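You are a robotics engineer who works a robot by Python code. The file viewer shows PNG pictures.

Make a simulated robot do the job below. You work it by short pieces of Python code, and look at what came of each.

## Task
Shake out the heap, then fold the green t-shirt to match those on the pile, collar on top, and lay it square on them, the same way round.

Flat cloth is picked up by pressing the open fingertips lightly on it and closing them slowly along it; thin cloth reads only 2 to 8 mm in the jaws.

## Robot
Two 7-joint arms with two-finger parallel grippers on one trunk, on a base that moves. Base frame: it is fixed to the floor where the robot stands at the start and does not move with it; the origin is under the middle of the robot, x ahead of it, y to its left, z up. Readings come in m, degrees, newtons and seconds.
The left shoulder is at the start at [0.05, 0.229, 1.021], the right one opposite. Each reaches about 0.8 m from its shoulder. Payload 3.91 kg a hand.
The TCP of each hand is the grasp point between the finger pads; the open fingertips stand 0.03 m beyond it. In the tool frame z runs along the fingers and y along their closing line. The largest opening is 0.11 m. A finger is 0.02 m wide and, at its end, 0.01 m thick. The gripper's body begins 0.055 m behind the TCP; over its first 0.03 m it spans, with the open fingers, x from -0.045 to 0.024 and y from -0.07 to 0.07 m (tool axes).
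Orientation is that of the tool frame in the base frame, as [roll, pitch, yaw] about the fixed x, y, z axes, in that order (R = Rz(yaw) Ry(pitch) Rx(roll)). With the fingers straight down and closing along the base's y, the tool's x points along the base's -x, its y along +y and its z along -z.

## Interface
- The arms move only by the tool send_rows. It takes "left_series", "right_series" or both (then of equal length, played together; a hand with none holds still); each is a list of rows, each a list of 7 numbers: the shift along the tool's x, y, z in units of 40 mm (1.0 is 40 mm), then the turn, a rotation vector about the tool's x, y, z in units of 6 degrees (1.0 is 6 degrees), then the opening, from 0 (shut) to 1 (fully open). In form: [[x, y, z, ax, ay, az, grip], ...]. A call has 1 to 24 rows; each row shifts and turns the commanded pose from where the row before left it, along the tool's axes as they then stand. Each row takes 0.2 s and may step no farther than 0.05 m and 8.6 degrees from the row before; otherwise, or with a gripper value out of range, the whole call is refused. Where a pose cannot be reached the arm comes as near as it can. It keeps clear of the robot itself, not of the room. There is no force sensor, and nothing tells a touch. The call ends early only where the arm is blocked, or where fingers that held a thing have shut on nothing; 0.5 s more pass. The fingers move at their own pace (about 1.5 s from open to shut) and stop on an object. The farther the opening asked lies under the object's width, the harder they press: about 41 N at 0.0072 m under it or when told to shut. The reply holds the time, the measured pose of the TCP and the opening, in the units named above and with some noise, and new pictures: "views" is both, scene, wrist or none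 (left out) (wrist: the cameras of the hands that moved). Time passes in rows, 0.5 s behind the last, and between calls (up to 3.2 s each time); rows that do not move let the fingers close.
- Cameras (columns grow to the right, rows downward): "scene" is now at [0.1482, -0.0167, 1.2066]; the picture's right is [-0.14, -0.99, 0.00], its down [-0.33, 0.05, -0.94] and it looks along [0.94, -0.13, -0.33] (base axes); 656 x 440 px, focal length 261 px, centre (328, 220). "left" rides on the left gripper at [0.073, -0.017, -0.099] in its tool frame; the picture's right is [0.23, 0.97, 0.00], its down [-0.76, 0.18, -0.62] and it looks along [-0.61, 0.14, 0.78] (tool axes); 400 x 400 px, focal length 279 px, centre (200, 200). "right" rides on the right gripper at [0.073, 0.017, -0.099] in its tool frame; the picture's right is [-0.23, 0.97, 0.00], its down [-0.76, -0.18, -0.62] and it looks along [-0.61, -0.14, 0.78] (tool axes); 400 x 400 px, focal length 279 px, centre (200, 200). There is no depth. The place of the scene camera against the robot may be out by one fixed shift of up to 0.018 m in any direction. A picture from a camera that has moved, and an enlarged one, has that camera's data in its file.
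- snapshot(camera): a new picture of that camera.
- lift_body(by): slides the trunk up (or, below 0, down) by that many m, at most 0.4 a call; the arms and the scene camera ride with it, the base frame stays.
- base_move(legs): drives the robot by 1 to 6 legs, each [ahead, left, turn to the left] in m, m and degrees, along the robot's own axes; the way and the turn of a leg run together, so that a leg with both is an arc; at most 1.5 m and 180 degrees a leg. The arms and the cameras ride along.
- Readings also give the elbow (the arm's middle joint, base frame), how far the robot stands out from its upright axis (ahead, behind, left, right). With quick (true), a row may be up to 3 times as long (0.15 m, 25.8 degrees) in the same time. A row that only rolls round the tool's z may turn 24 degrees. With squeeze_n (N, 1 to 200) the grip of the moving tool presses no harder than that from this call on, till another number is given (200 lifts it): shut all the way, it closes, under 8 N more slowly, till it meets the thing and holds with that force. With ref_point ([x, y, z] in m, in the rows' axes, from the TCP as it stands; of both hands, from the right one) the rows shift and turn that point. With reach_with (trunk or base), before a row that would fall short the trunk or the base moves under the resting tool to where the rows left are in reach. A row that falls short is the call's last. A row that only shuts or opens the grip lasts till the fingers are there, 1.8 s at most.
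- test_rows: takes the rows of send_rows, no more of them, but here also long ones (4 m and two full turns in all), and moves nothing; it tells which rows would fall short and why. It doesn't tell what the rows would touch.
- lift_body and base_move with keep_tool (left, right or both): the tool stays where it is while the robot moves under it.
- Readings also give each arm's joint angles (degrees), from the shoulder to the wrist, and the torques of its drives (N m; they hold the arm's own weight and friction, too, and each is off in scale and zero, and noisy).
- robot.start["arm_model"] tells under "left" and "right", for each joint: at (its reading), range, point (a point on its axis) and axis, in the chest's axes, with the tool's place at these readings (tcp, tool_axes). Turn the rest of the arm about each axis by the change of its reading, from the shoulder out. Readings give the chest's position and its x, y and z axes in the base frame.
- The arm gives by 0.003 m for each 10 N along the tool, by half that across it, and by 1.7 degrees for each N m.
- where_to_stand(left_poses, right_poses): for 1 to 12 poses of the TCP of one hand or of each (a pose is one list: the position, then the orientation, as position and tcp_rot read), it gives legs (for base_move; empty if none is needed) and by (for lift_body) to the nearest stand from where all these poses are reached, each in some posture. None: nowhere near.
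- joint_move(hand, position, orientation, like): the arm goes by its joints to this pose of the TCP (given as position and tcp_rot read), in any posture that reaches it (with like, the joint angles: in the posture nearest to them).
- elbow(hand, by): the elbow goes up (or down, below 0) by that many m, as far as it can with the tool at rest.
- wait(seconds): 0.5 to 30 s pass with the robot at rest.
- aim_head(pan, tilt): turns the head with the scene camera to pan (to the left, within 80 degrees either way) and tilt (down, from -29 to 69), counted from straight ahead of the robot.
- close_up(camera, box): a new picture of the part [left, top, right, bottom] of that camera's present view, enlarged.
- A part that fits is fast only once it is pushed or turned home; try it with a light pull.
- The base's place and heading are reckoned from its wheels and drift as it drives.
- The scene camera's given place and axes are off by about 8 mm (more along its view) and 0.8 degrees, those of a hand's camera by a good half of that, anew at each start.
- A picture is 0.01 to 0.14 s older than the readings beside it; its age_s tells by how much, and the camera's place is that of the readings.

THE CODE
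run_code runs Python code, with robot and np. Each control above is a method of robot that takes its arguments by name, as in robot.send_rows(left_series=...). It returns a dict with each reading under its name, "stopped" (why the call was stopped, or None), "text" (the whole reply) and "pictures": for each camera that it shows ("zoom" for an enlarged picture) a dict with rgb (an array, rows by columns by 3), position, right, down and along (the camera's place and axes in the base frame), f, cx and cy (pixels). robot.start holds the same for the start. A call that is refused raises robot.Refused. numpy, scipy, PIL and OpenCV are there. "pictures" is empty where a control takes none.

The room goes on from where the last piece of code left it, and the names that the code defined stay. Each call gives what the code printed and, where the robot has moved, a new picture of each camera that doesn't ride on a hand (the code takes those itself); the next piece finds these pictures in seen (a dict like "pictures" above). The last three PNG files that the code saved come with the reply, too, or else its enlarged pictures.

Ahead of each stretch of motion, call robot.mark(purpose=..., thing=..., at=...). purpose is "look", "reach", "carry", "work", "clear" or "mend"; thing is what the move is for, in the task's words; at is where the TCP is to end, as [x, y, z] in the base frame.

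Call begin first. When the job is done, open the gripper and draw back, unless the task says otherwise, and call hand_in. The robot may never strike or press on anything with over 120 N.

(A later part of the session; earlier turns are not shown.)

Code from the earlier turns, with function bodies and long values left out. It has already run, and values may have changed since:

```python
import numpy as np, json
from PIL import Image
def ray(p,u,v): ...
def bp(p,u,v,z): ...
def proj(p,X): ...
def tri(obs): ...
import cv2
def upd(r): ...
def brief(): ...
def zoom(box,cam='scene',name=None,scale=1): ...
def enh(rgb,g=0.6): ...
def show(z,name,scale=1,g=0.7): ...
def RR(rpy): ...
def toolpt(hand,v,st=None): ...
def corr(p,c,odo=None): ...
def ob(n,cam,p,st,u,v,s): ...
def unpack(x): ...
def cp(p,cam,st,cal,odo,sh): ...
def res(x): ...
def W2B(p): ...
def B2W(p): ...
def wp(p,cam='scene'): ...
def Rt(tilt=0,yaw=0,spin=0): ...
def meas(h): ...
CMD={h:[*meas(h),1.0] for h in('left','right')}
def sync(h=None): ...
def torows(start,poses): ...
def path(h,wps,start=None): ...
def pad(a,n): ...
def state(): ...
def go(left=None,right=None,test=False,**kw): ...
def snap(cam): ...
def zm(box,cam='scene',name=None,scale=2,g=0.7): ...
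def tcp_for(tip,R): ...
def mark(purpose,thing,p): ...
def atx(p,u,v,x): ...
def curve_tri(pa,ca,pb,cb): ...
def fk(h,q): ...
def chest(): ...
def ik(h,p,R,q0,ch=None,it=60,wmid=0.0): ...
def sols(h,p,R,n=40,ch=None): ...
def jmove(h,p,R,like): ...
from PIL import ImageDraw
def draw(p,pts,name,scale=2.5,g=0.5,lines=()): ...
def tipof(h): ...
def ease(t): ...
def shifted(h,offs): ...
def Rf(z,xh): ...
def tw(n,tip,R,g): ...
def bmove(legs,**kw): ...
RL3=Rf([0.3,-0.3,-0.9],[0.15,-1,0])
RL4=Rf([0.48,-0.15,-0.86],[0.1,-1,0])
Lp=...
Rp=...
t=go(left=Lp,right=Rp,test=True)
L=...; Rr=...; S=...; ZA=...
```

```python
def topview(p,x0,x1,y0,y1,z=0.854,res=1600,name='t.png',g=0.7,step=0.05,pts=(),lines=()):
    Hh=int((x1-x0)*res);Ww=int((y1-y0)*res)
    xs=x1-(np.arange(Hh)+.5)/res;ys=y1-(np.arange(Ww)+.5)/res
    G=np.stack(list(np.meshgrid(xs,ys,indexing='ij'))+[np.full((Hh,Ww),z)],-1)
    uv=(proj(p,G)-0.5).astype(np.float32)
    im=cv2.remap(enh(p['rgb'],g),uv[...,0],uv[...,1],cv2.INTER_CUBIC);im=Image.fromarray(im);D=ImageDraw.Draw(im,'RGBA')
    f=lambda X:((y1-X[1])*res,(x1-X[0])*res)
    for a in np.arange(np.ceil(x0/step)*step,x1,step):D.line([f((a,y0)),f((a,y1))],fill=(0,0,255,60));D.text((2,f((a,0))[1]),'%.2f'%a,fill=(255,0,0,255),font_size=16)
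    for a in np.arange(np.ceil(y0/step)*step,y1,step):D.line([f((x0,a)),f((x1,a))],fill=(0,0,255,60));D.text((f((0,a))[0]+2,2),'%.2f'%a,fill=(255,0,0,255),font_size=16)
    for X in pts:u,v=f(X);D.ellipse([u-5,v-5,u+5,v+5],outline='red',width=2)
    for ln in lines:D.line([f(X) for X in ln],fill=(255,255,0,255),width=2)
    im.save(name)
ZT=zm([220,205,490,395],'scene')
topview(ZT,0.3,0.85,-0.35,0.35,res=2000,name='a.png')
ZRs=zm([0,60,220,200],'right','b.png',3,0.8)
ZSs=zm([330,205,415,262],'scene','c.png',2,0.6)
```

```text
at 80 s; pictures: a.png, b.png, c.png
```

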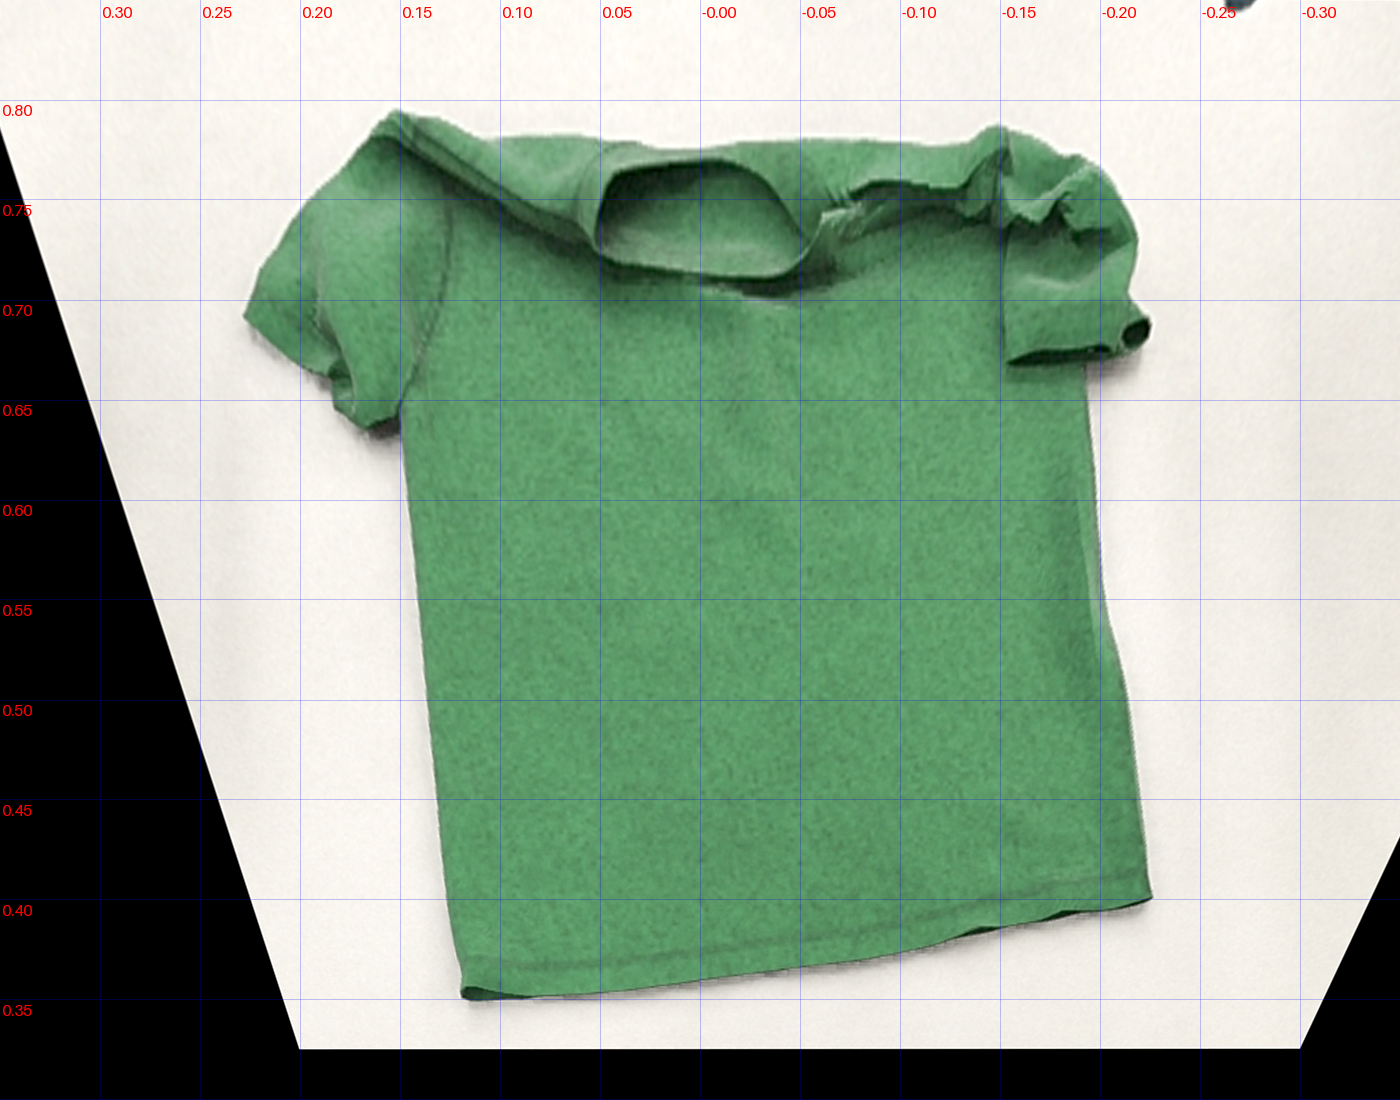

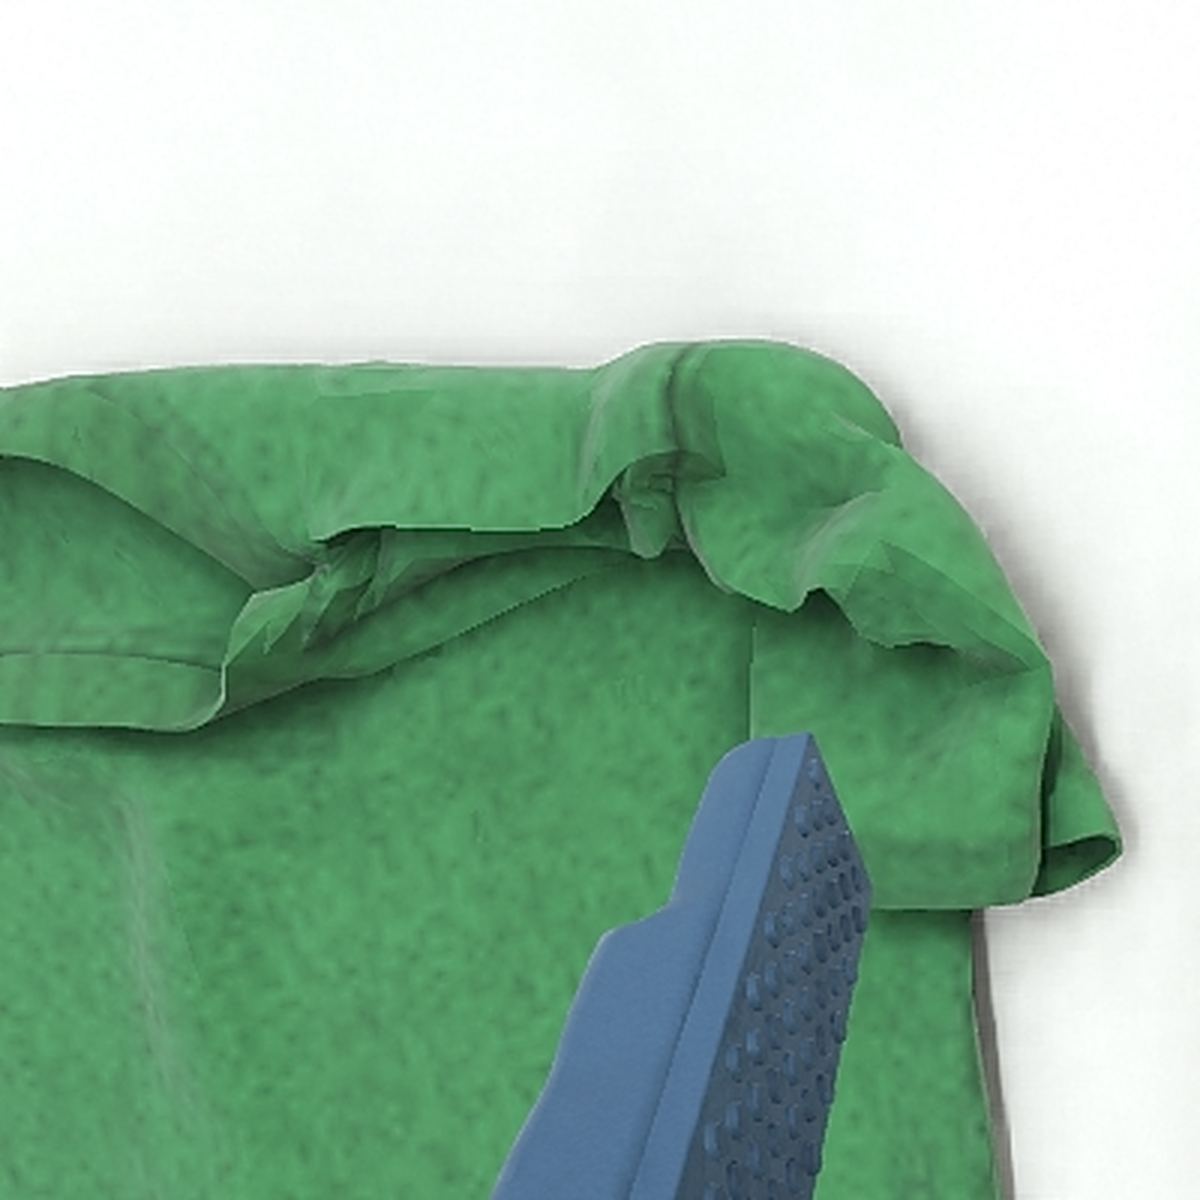

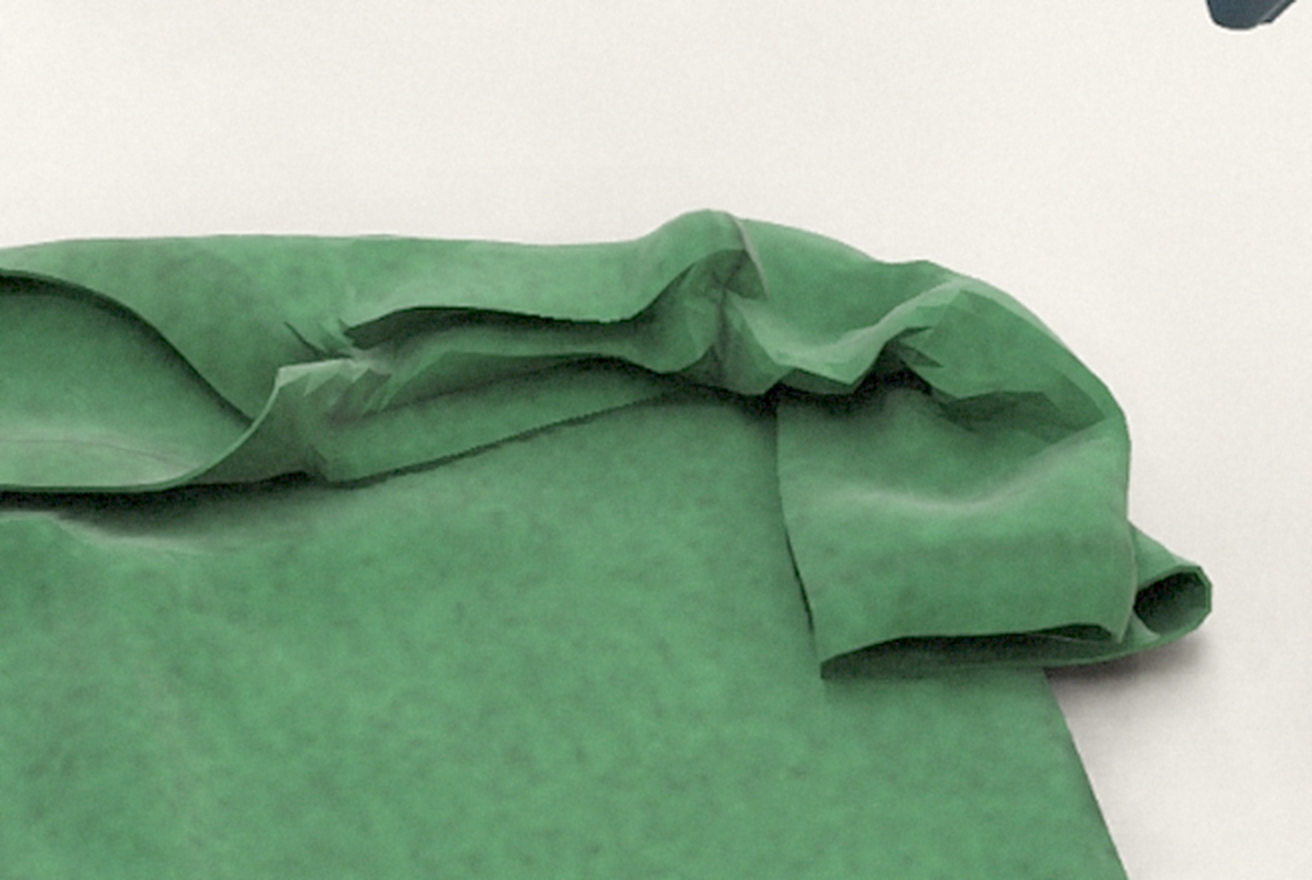

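```python
print('sleeve corner',tri([(ZSs,823/2,672/2),(ZA,1150/2.4,588/2.4)])[0] if False else bp(ZSs,823/2,675/2,0.858))
print('cuff loop',tri([(ZSs,1210/2,590/2),(ZRs,1120/3,845/3)]))
print('cuff mid',tri([(ZSs,1122/2,640/2),(ZRs,1030/3,897/3)]))
print('collar R end',tri([(ZSs,280/2,368/2),(ZRs,253/3,594/3)]))
print('pinch bump',tri([(ZSs,720/2,252/2),(ZRs,680/3,452/3)]))
print('sleeve ruck',tri([(ZSs,850/2,385/2),(ZRs,793/3,610/3)]))
print('back collar',[r for r in curve_tri(ZRs,[(100/3,725/3),(190/3,730/3)],ZSs,np.array([(0,490),(100,492),(170,488),(230,450)])/2)])
print('L cuff',tri([(ZA,118/2.4,545/2.4),(L,464/2,328/2)]),'L shoulder',tri([(ZA,360/2.4,358/2.4),(L,628/2,164/2)]))
c,C=chest()
for z in(0.70,0.80,0.9,1.0):
    res=[]
    for xx in(0.30,0.26,0.22,0.18):
        r=robot.test_rows(left_series=torows(CMD['left'],path('left',[(3,[0.42,0.2,1.05],Rt(0,-20),0),(3,[0.40,0.11,z+0.03],Rt(-10,0),0),(3,[c[0]+xx,0.11,z+0.03],Rt(-10,0),0)])))
        res.append((xx,'ok' if 'every row' in r['text'] else r['text'][28:95]))
    print(z,res)
```

```text
sleeve corner [ 0.6625 -0.1517  0.858 ]
cuff loop (array([ 0.6813, -0.2202,  0.8609]), [array([-7.9, -3.2]), array([4.6, 2.3])])
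cuff mid (array([ 0.6712, -0.2026,  0.8592]), [array([-8.5, -3.9]), array([4.9, 2.6])])
collar R end (array([ 0.7307, -0.0569,  0.8714]), [array([-7.7, -9.3]), array([7.6, 4.8])])
pinch bump (array([ 0.754 , -0.1426,  0.8757]), [array([-3.4, -3. ]), array([2.8, 2. ])])
sleeve ruck (array([ 0.7253, -0.1618,  0.87  ]), [array([-7.7, -5.6]), array([5.5, 3.5])])
back collar [(array([ 0.7093, -0.0069,  0.8577]), [array([2. , 1.2]), array([-2.1, -2.7])]), (array([ 0.7086, -0.0249,  0.8565]), [array([0. , 0.1]), array([-0.1, -0.1])])]
L cuff (array([0.6912, 0.224 , 0.8569]), [array([ 4.2, -2.5]), array([-3.4,  2.2])]) L shoulder (array([0.7744, 0.1464, 0.8735]), [array([ 0.7, -0.9]), array([-1. ,  0.8])])
0.7 [(0.3, 'ok'), (0.26, 'ok'), (0.22, 'ok'), (0.18, 'ok')]
0.8 [(0.3, 'ok'), (0.26, 'ok'), (0.22, 'ok'), (0.18, 'ok')]
0.9 [(0.3, 'ok'), (0.26, 'ok'), (0.22, 'ok'), (0.18, 'ok')]
1.0 [(0.3, 'ok'), (0.26, 'ok'), (0.22, 'ok'), (0.18, 'row 9 (row 9: joint 4 at its end (1 is at the shoulder); short by 0')]
at 80 s; pictures: scene
```

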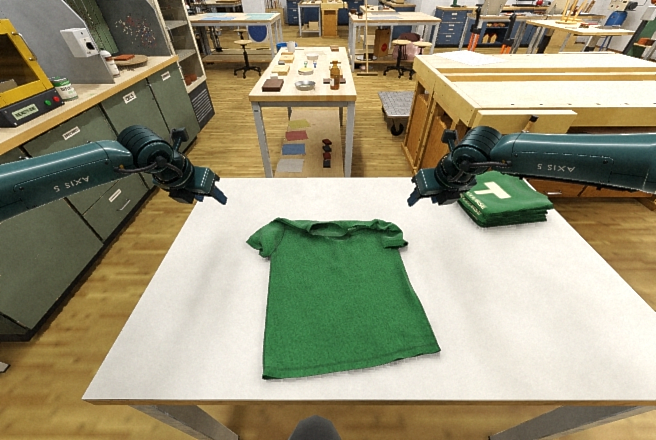

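```python
mark('reach','green t-shirt collar and sleeve',[0.70,0.06,0.92])
bmove([[0.04,0,0]])
RLc=Rt(40,-15);RRc=Rt(18,88)
Lp=path('left',[tw(10,[0.705,0.06,0.905],RLc,0.36)])
Rp=path('right',[tw(10,[0.68,-0.175,0.90],RRc,0.40)])
t=go(left=Lp+path('left',[tw(4,[0.72,0.055,0.86],RLc,0),tw(8,[0.825,0.06,0.865],Rt(50,-12),0)],Lp[-1]),right=Rp+path('right',[tw(4,[0.68,-0.165,0.86],RRc,0),tw(8,[0.785,-0.27,0.865],Rt(42,-15),0)],Rp[-1]),test=True)
if 'every row' in t['text']:
    go(left=Lp,right=Rp);state()
    Rr=snap('right');L=snap('left')
    ZL5=zm([110,20,310,220],'left','a.png',2.5,0.7);ZR5=zm([90,20,290,220],'right','b.png',2.5,0.8)
```

```text
every row is in reach
left pos [0.6868 0.0649 0.9273] err [ 0.5 -0.1 -0.7] rot err 0.4 open 0.0392 q [66.8, 26.1, -91.1, 85.1, -146.0, 53.7, 62.7] elbow [0.4158 0.3442 1.147 ]
right pos [ 0.6797 -0.1842  0.9285] err [ 0.   0.1 -0. ] rot err 0.1 open 0.044 q [79.5, 29.0, -101.2, 58.4, -72.3, 62.7, -65.1] elbow [ 0.4212 -0.3657  1.205 ]
t 83.9 stopped None chest [ 0.0988 -0.0009  1.2602] head -0.42770889615024643 out [0.64, 0.3, 0.41, 0.43]
at 84 s; pictures: scene, a.png, b.png
```

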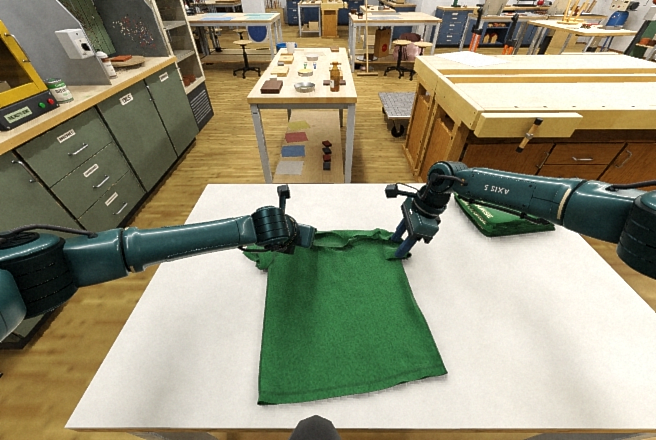

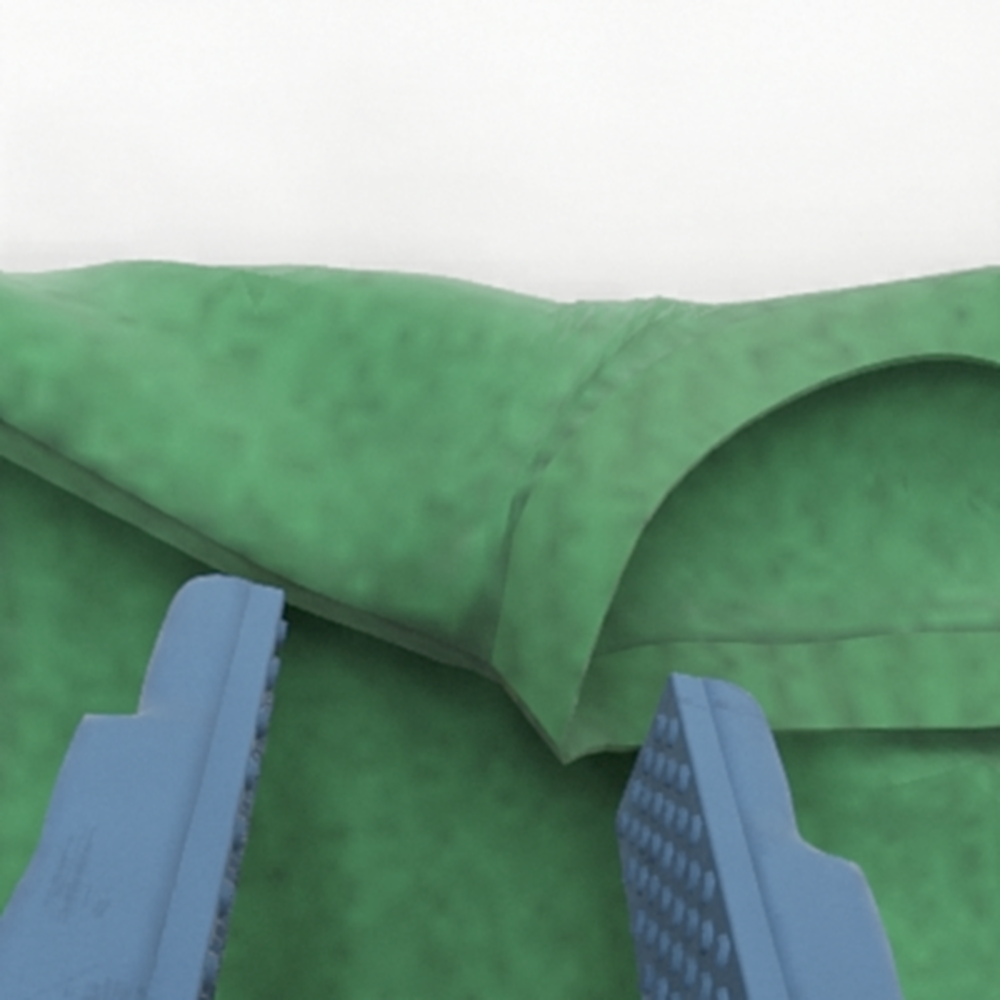

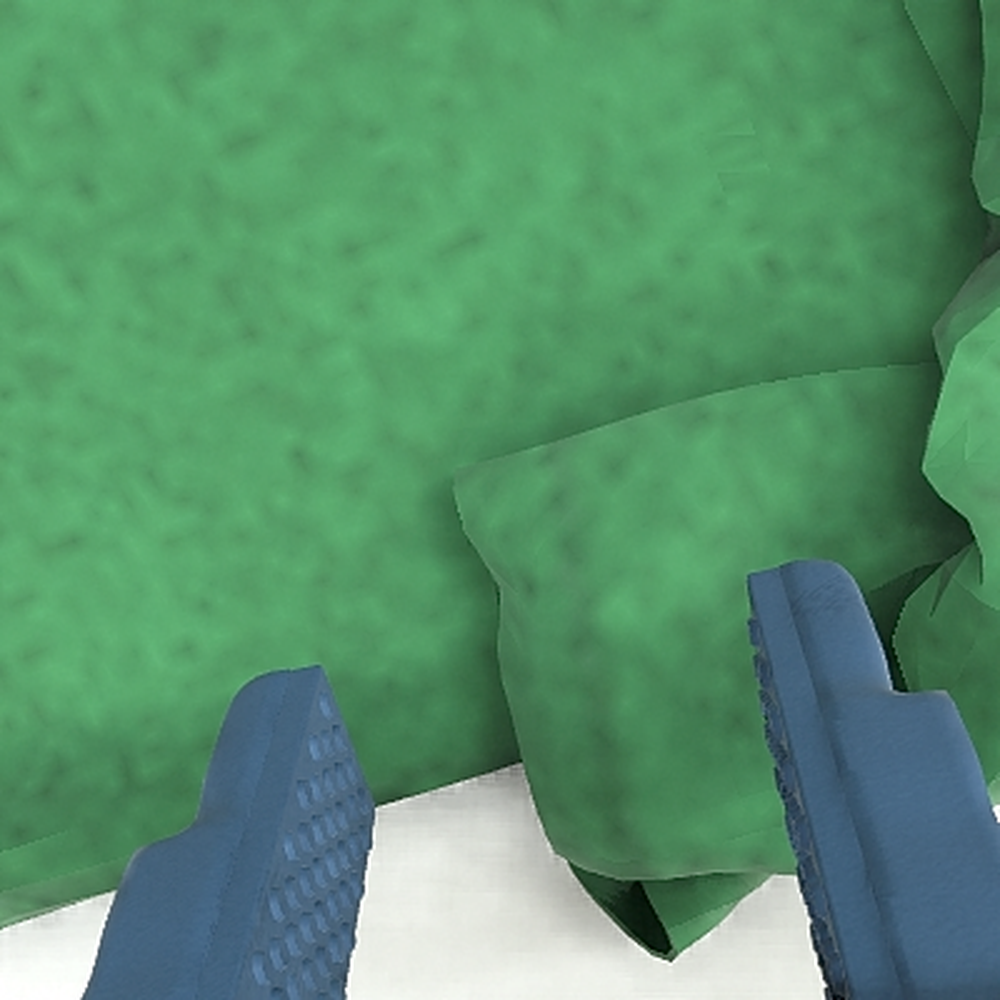

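```python
print('collar L',tri([(ZL5,567/2.5,763/2.5),(ZA,596/2.4,480/2.4)]))
print('neck base',tri([(ZL5,495/2.5,670/2.5),(ZA,570/2.4,452/2.4)]))
print('cuff corner',tri([(ZR5,455/2.5,475/2.5),(ZSs,823/2,668/2)]))
print('cuff mid',tri([(ZR5,565/2.5,858/2.5),(ZSs,1122/2,640/2),(ZRs,1030/3,897/3)]))
print('loop',tri([(ZR5,671/2.5,960/2.5),(ZSs,1210/2,590/2),(ZRs,1120/3,845/3)]))
print('ruck',tri([(ZR5,922/2.5,468/2.5),(ZRs,793/3,610/3)]))
print('side edge',tri([(ZR5,520/2.5,765/2.5),(ZSs,1047/2,672/2)]))
for r in curve_tri(ZR5,[(600/2.5,423/2.5),(730/2.5,387/2.5),(860/2.5,366/2.5)],ZSs,np.array([(823,668),(805,580),(785,520),(778,450),(780,400)])/2):print(r)
```

```text
collar L (array([0.6996, 0.0465, 0.8805]), [array([-7.2,  3.5]), array([ 2.5, -1.2])])
neck base (array([0.7108, 0.0559, 0.8843]), [array([-9.4,  4.5]), array([ 3.2, -1.4])])
cuff corner (array([ 0.6686, -0.1525,  0.8531]), [array([0.1, 2.7]), array([-2.4, -0.3])])
cuff mid (array([ 0.6711, -0.2034,  0.8602]), [array([-0.9, -4.5]), array([-5.7, -5.5]), array([5.9, 3. ])])
loop (array([ 0.6816, -0.221 ,  0.8616]), [array([-2.9, -4.3]), array([-5.3, -5.4]), array([5.9, 1.8])])
ruck (array([ 0.7252, -0.1626,  0.8814]), [array([ 3.7, -1.4]), array([0.4, 2. ])])
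side edge (array([ 0.6671, -0.1924,  0.8534]), [array([0.1, 0.6]), array([-0.6,  0. ])])
(array([ 0.6896, -0.1498,  0.8626]), [array([0. , 0.1]), array([-0., -0.])])
(array([ 0.706 , -0.1496,  0.8649]), [array([0., 0.]), array([ 0., -0.])])
(array([ 0.721 , -0.1512,  0.8676]), [array([-0. ,  0.8]), array([-0.6, -0.1])])
at 84 s; pictures: none, as the robot has not moved
```

```python
gl=tcp_for([0.724,0.050,0.864],RLc);gr=tcp_for([0.683,-0.176,0.855],RRc)
mark('reach','green t-shirt collar and sleeve',gl)
go(left=path('left',[(4,gl,RLc,0.36),(1,None,None,None)]),right=path('right',[(4,gr,RRc,0.40),(1,None,None,None)]))
print(meas('left')[0]-gl,meas('right')[0]-gr)
go(left=path('left',[(3,gl,RLc,0)]),right=path('right',[(3,gr,RRc,0)]));state()
mark('work','green t-shirt collar and sleeve',[0.80,0.06,0.885])
go(left=path('left',[(3,gl+[0.015,0,0.02],RLc,0)]),right=path('right',[(3,gr+[0.01,-0.01,0.03],RRc,0)]));state()
Rr=snap('right');L=snap('left')
Image.fromarray(np.hstack([enh(L['rgb'],.7),enh(Rr['rgb'],.8)])).resize((1600,800),Image.LANCZOS).save('c.png')
ZA=zm([240,195,440,285],'scene','a.png',2.4,0.6)
```

```text
[-0.0003 -0.0003  0.0001] [ 0.0013 -0.0001  0.0046]
left pos [0.7129 0.0529 0.8935] err [ 0.1 -0.1  0.1] rot err 0.3 open 0.0036 q [65.2, 19.7, -92.8, 72.1, -145.6, 46.8, 60.8] elbow [0.4223 0.3101 1.134 ]
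right pos [ 0.6852 -0.1745  0.8914] err [2.2 1.2 4.8] rot err 0.5 open 0.0048 q [75.1, 24.5, -100.8, 51.1, -72.1, 60.1, -68.6] elbow [ 0.4255 -0.3438  1.1821]
t 91.6 stopped None chest [ 0.0984 -0.0008  1.2602] head -0.42770889615024643 out [0.64, 0.3, 0.38, 0.4]
left pos [0.7285 0.0527 0.9128] err [ 0.7 -0.3 -0.6] rot err 0.3 open 0.0036 q [67.4, 19.0, -91.9, 70.3, -141.7, 47.1, 57.3] elbow [0.428  0.3065 1.145 ]
right pos [ 0.6936 -0.1862  0.9163] err [ 0.6 -0.4 -0.3] rot err 0.2 open 0.0048 q [77.5, 25.4, -99.9, 50.5, -71.4, 63.6, -69.4] elbow [ 0.4261 -0.348   1.194 ]
t 92.7 stopped None chest [ 0.0989 -0.0009  1.2602] head -0.42770889615024643 out [0.66, 0.3, 0.38, 0.41]
at 93 s; pictures: scene, c.png, a.png
```

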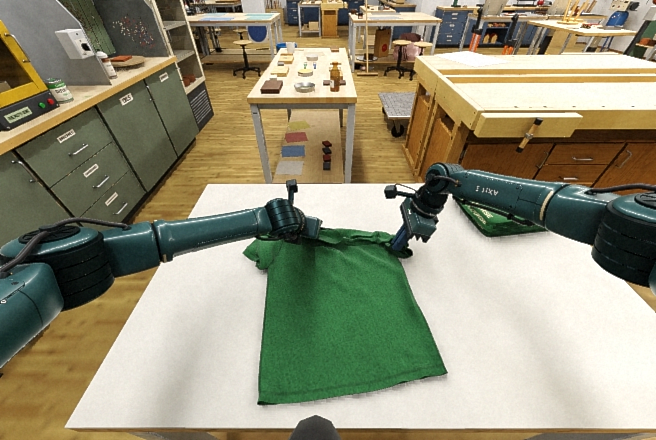

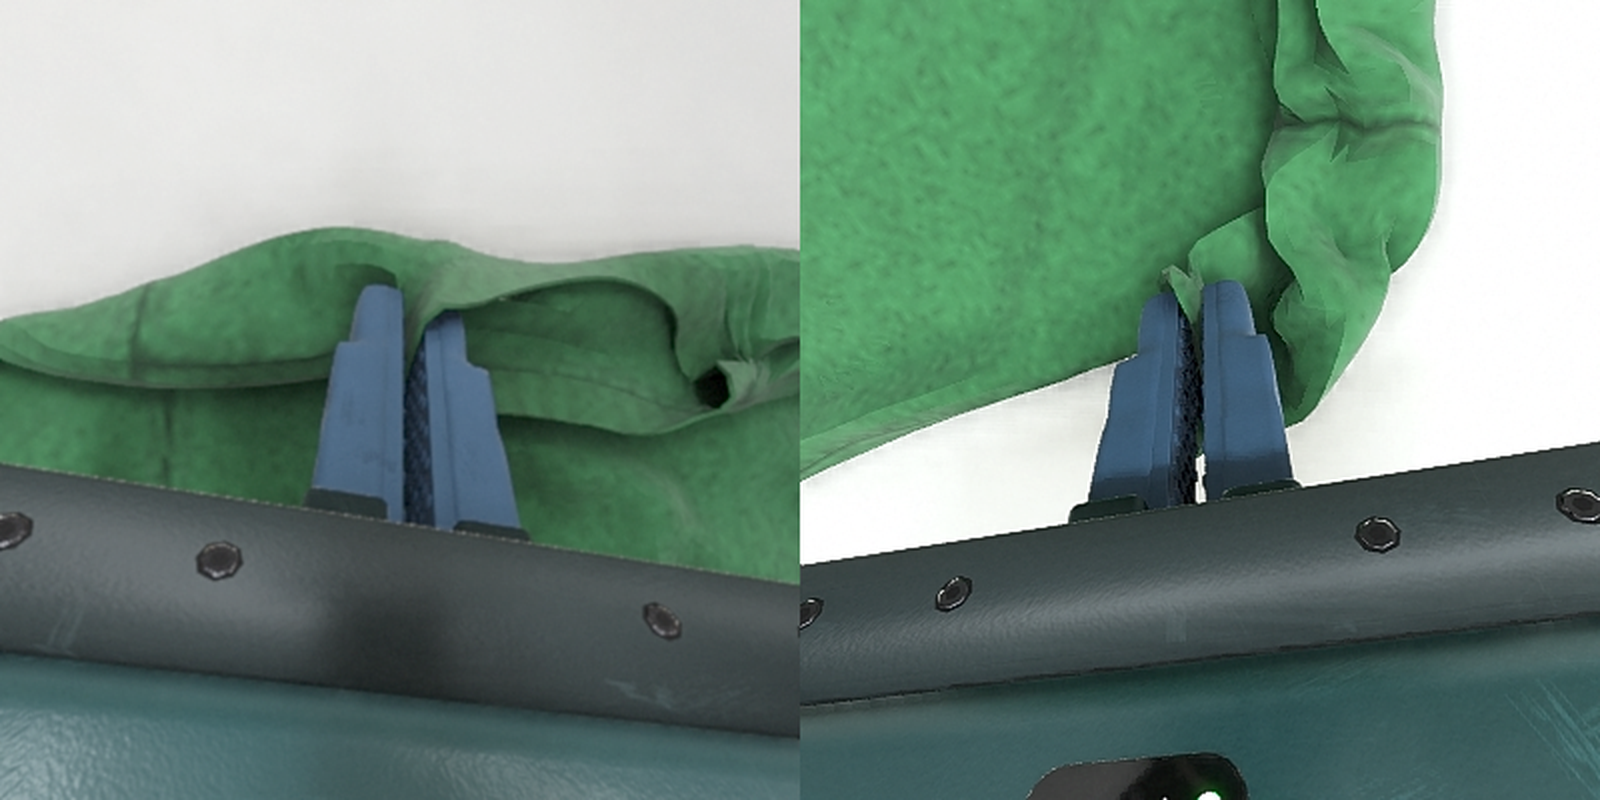

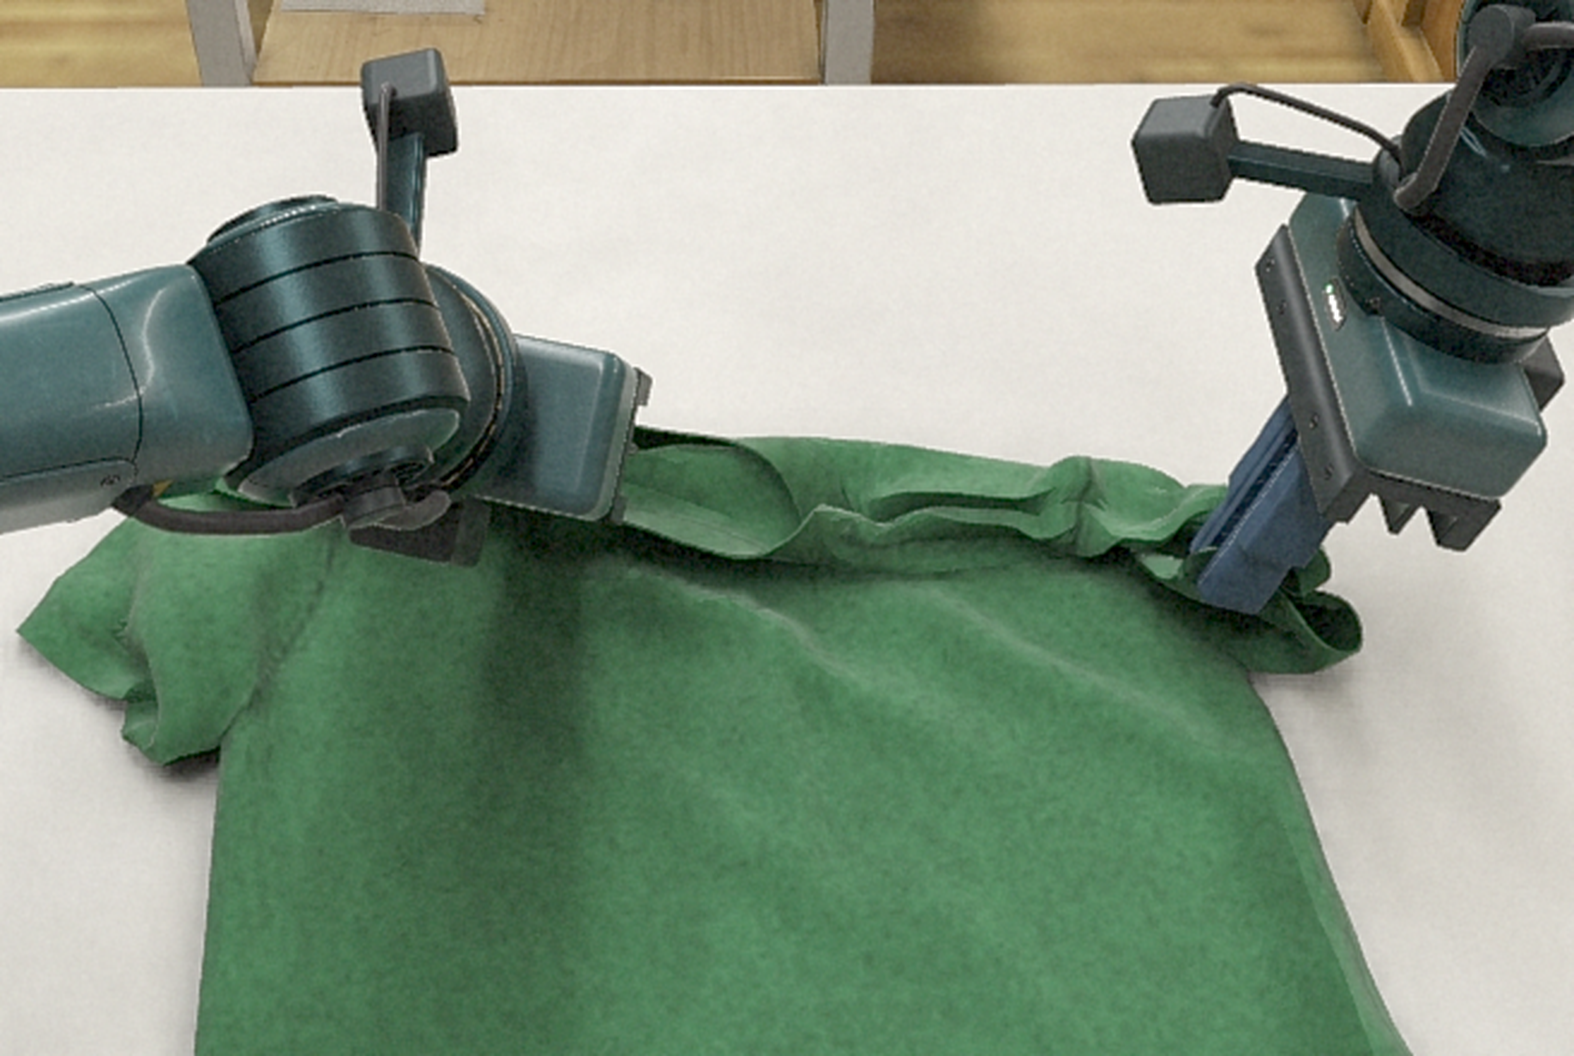

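```python
Lp=path('left',[tw(6,[0.785,0.054,0.905],Rt(42,-14),0),tw(6,[0.808,0.058,0.872],Rt(44,-12),0)])
Rp=path('right',[tw(6,[0.74,-0.225,0.925],Rt(25,42),0),tw(6,[0.782,-0.262,0.875],Rt(38,-2),0)])
t=go(left=Lp,right=Rp,test=True)
if 'every row' in t['text']:
    go(left=Lp,right=Rp);state()
    Rr=snap('right');L=snap('left')
    Image.fromarray(np.hstack([enh(L['rgb'],.7),enh(Rr['rgb'],.8)])).resize((1600,800),Image.LANCZOS).save('c.png')
    ZA=zm([240,195,450,285],'scene','a.png',2.4,0.6)
```

```text
every row is in reach
left pos [0.7882 0.0613 0.8926] err [ 0.6 -1.  -1. ] rot err 0.1 open 0.004 q [65.9, 9.9, -90.4, 47.6, -140.1, 35.8, 51.3] elbow [0.4329 0.2587 1.133 ]
right pos [ 0.7642 -0.2601  0.8979] err [ 0.7  1.3 -0.7] rot err 0.2 open 0.0048 q [81.0, 29.6, -118.3, 61.8, -121.6, 30.7, 63.5] elbow [ 0.4186 -0.3712  1.2059]
t 95.5 stopped None chest [ 0.0992 -0.0007  1.2593] head -0.42770889615024643 out [0.72, 0.3, 0.33, 0.44]
at 96 s; pictures: scene, c.png, a.png
```

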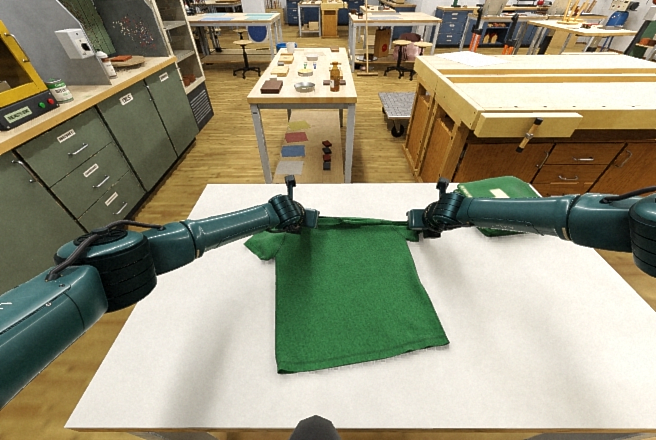

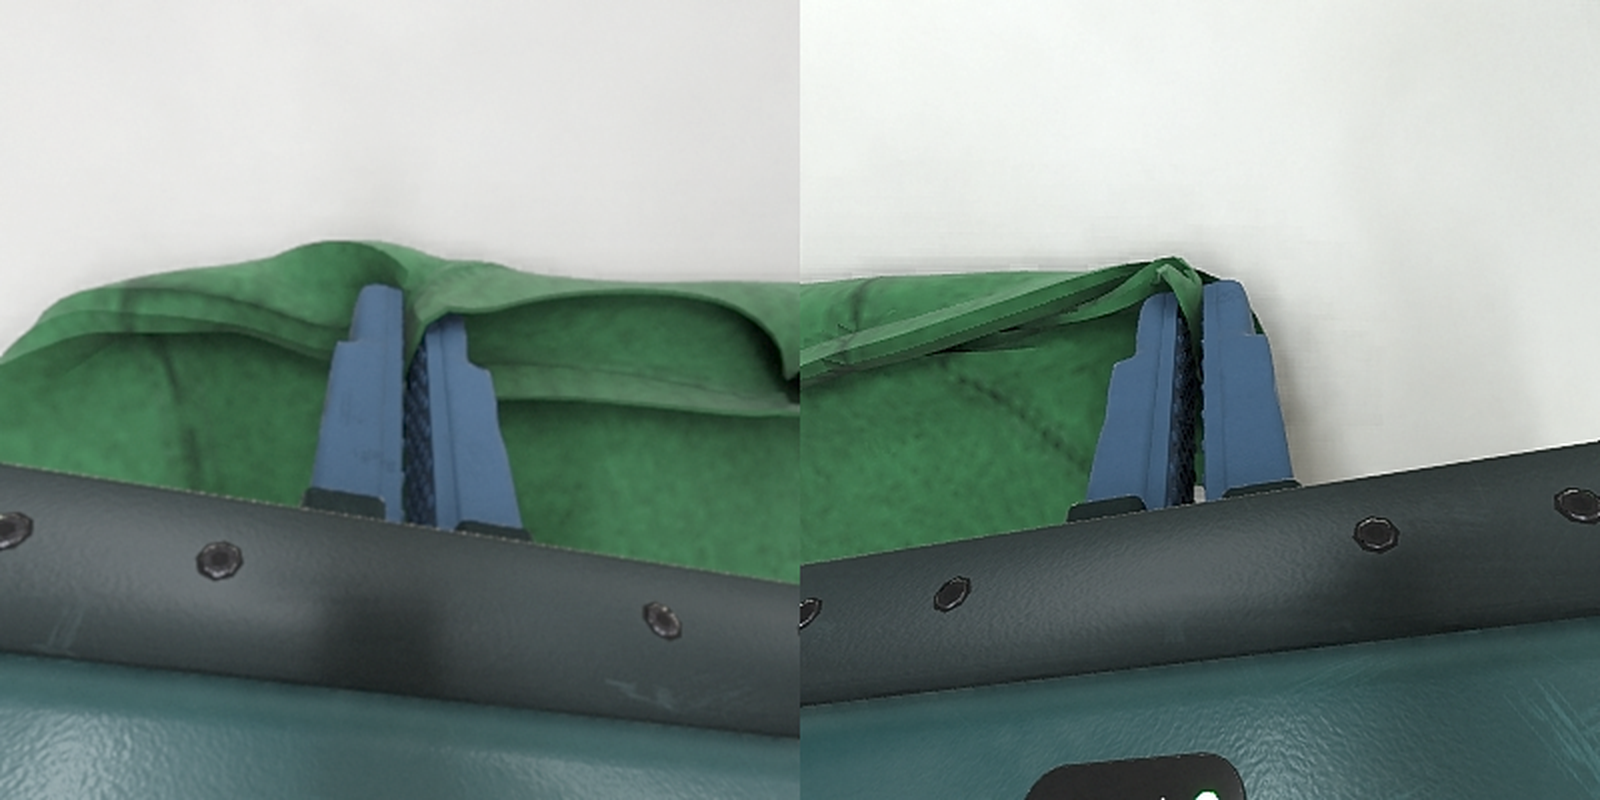

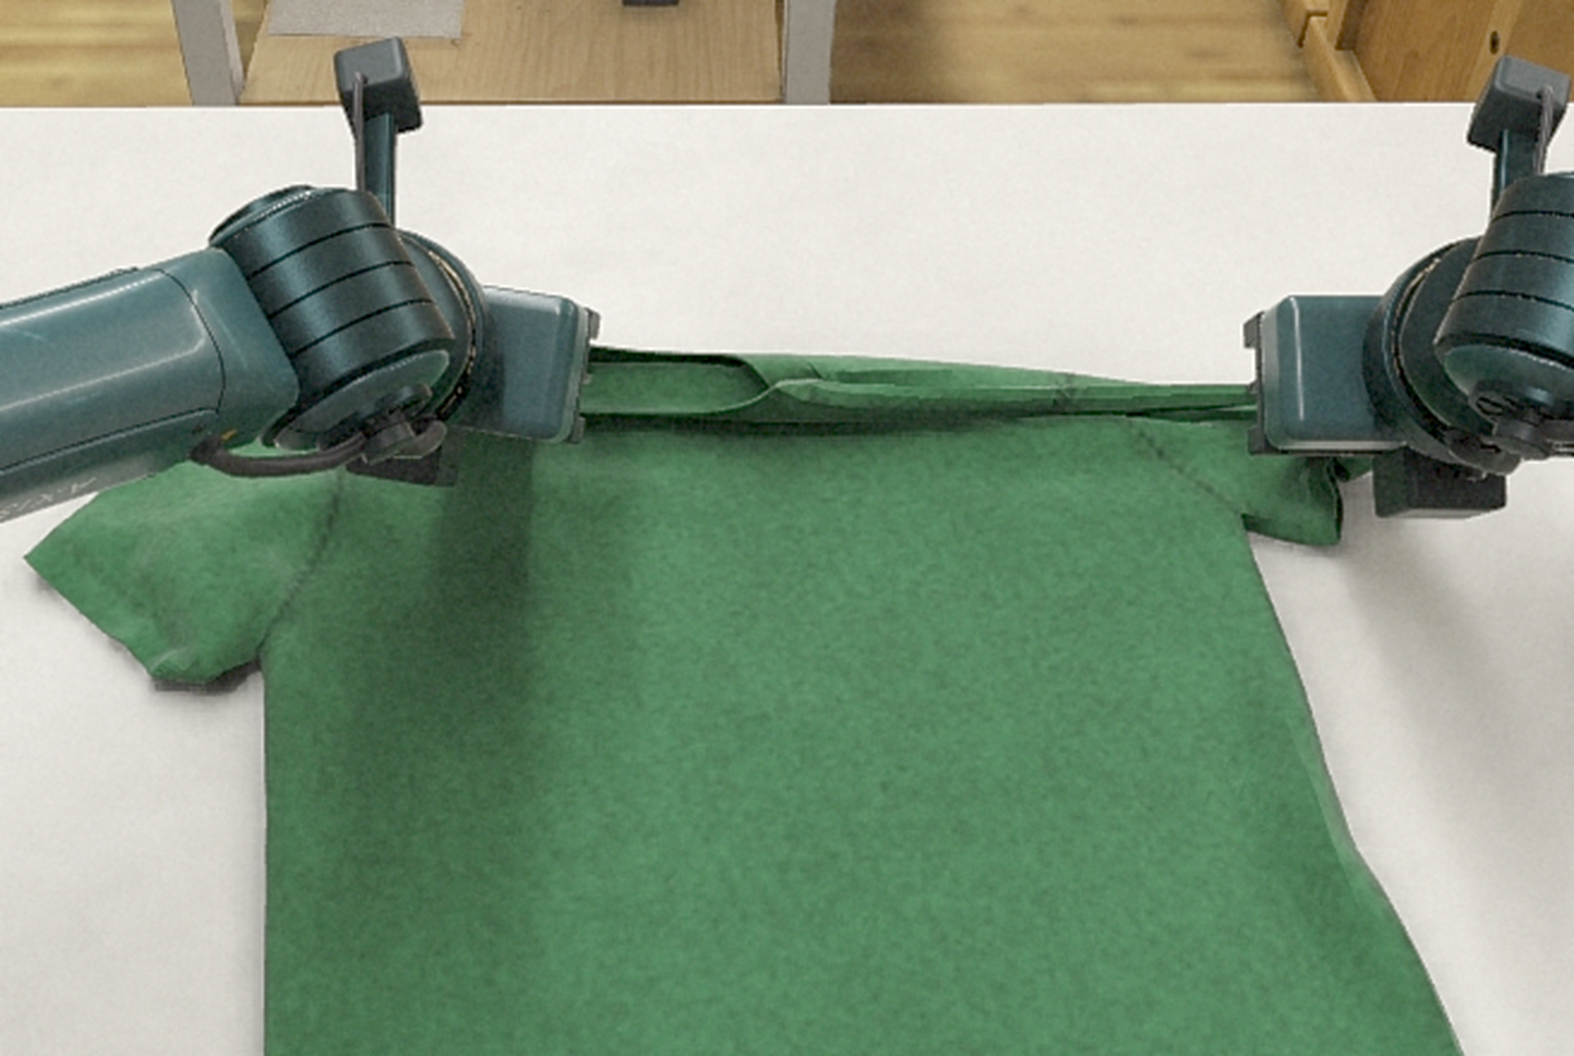

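```python
S=snap('scene')
hl=bp(S,278,373,0.853);hr=bp(S,450,345.5,0.853);print(hl,hr)
ax=np.array([-(hl-hr)[1],(hl-hr)[0],0]);ax=-ax/np.linalg.norm(ax);lat=np.array([-ax[1],ax[0],0]);phi=np.degrees(np.arctan2(ax[1],ax[0]));print(ax,phi)
RLh=Rt(12,phi-90);RRh=Rt(12,phi+90)
pl=hl+0.012*ax-0.022*lat;pr=hr+0.012*ax+0.022*lat
tl,tr_=tipof('left'),tipof('right')
Lp=path('left',[tw(3,tl,CMD['left'][1],0.25),tw(3,tl+[-0.015,0,0.05],CMD['left'][1],0.3),tw(12,[pl[0],pl[1],0.905],RLh,0.42)])
Rp=path('right',[tw(3,tr_,CMD['right'][1],0.25),tw(3,tr_+[-0.012,-0.005,0.05],CMD['right'][1],0.3),tw(12,[pr[0],pr[1],0.905],RRh,0.42)])
t=go(left=Lp,right=Rp,test=True)
if 'every row' in t['text']:
    mark('mend','green t-shirt hem',[pl[0],pl[1],0.88])
    go(left=Lp,right=Rp);state()
    Rr=snap('right');L=snap('left')
    Image.fromarray(np.hstack([enh(L['rgb'],.7),enh(Rr['rgb'],.8)])).resize((1600,800),Image.LANCZOS).save('c.png')
    ZT=zm([220,195,490,395],'scene');topview(ZT,0.3,0.9,-0.35,0.35,res=2000,name='a.png')
```

```text
[0.4004 0.0904 0.853 ] [ 0.4501 -0.2473  0.853 ]
[ 0.9893  0.1456 -0.    ] 8.369582191440244
every row is in reach
left pos [0.4149 0.0771 0.934 ] err [ 0.3  0.5 -0.3] rot err 0.3 open 0.0448 q [78.7, 38.8, -108.5, 125.5, -114.8, 63.1, 10.8] elbow [0.4004 0.4043 1.2049]
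right pos [ 0.4595 -0.2301  0.9341] err [-0.2 -0.1 -0.2] rot err 0.2 open 0.0464 q [94.7, 58.8, -124.4, 117.5, -93.6, 53.0, -42.6] elbow [ 0.3196 -0.4884  1.2641]
t 100.8 stopped None chest [ 0.0988 -0.001   1.261 ] head -0.42770889615024643 out [0.42, 0.3, 0.48, 0.56]
at 101 s; pictures: scene, c.png, a.png
```

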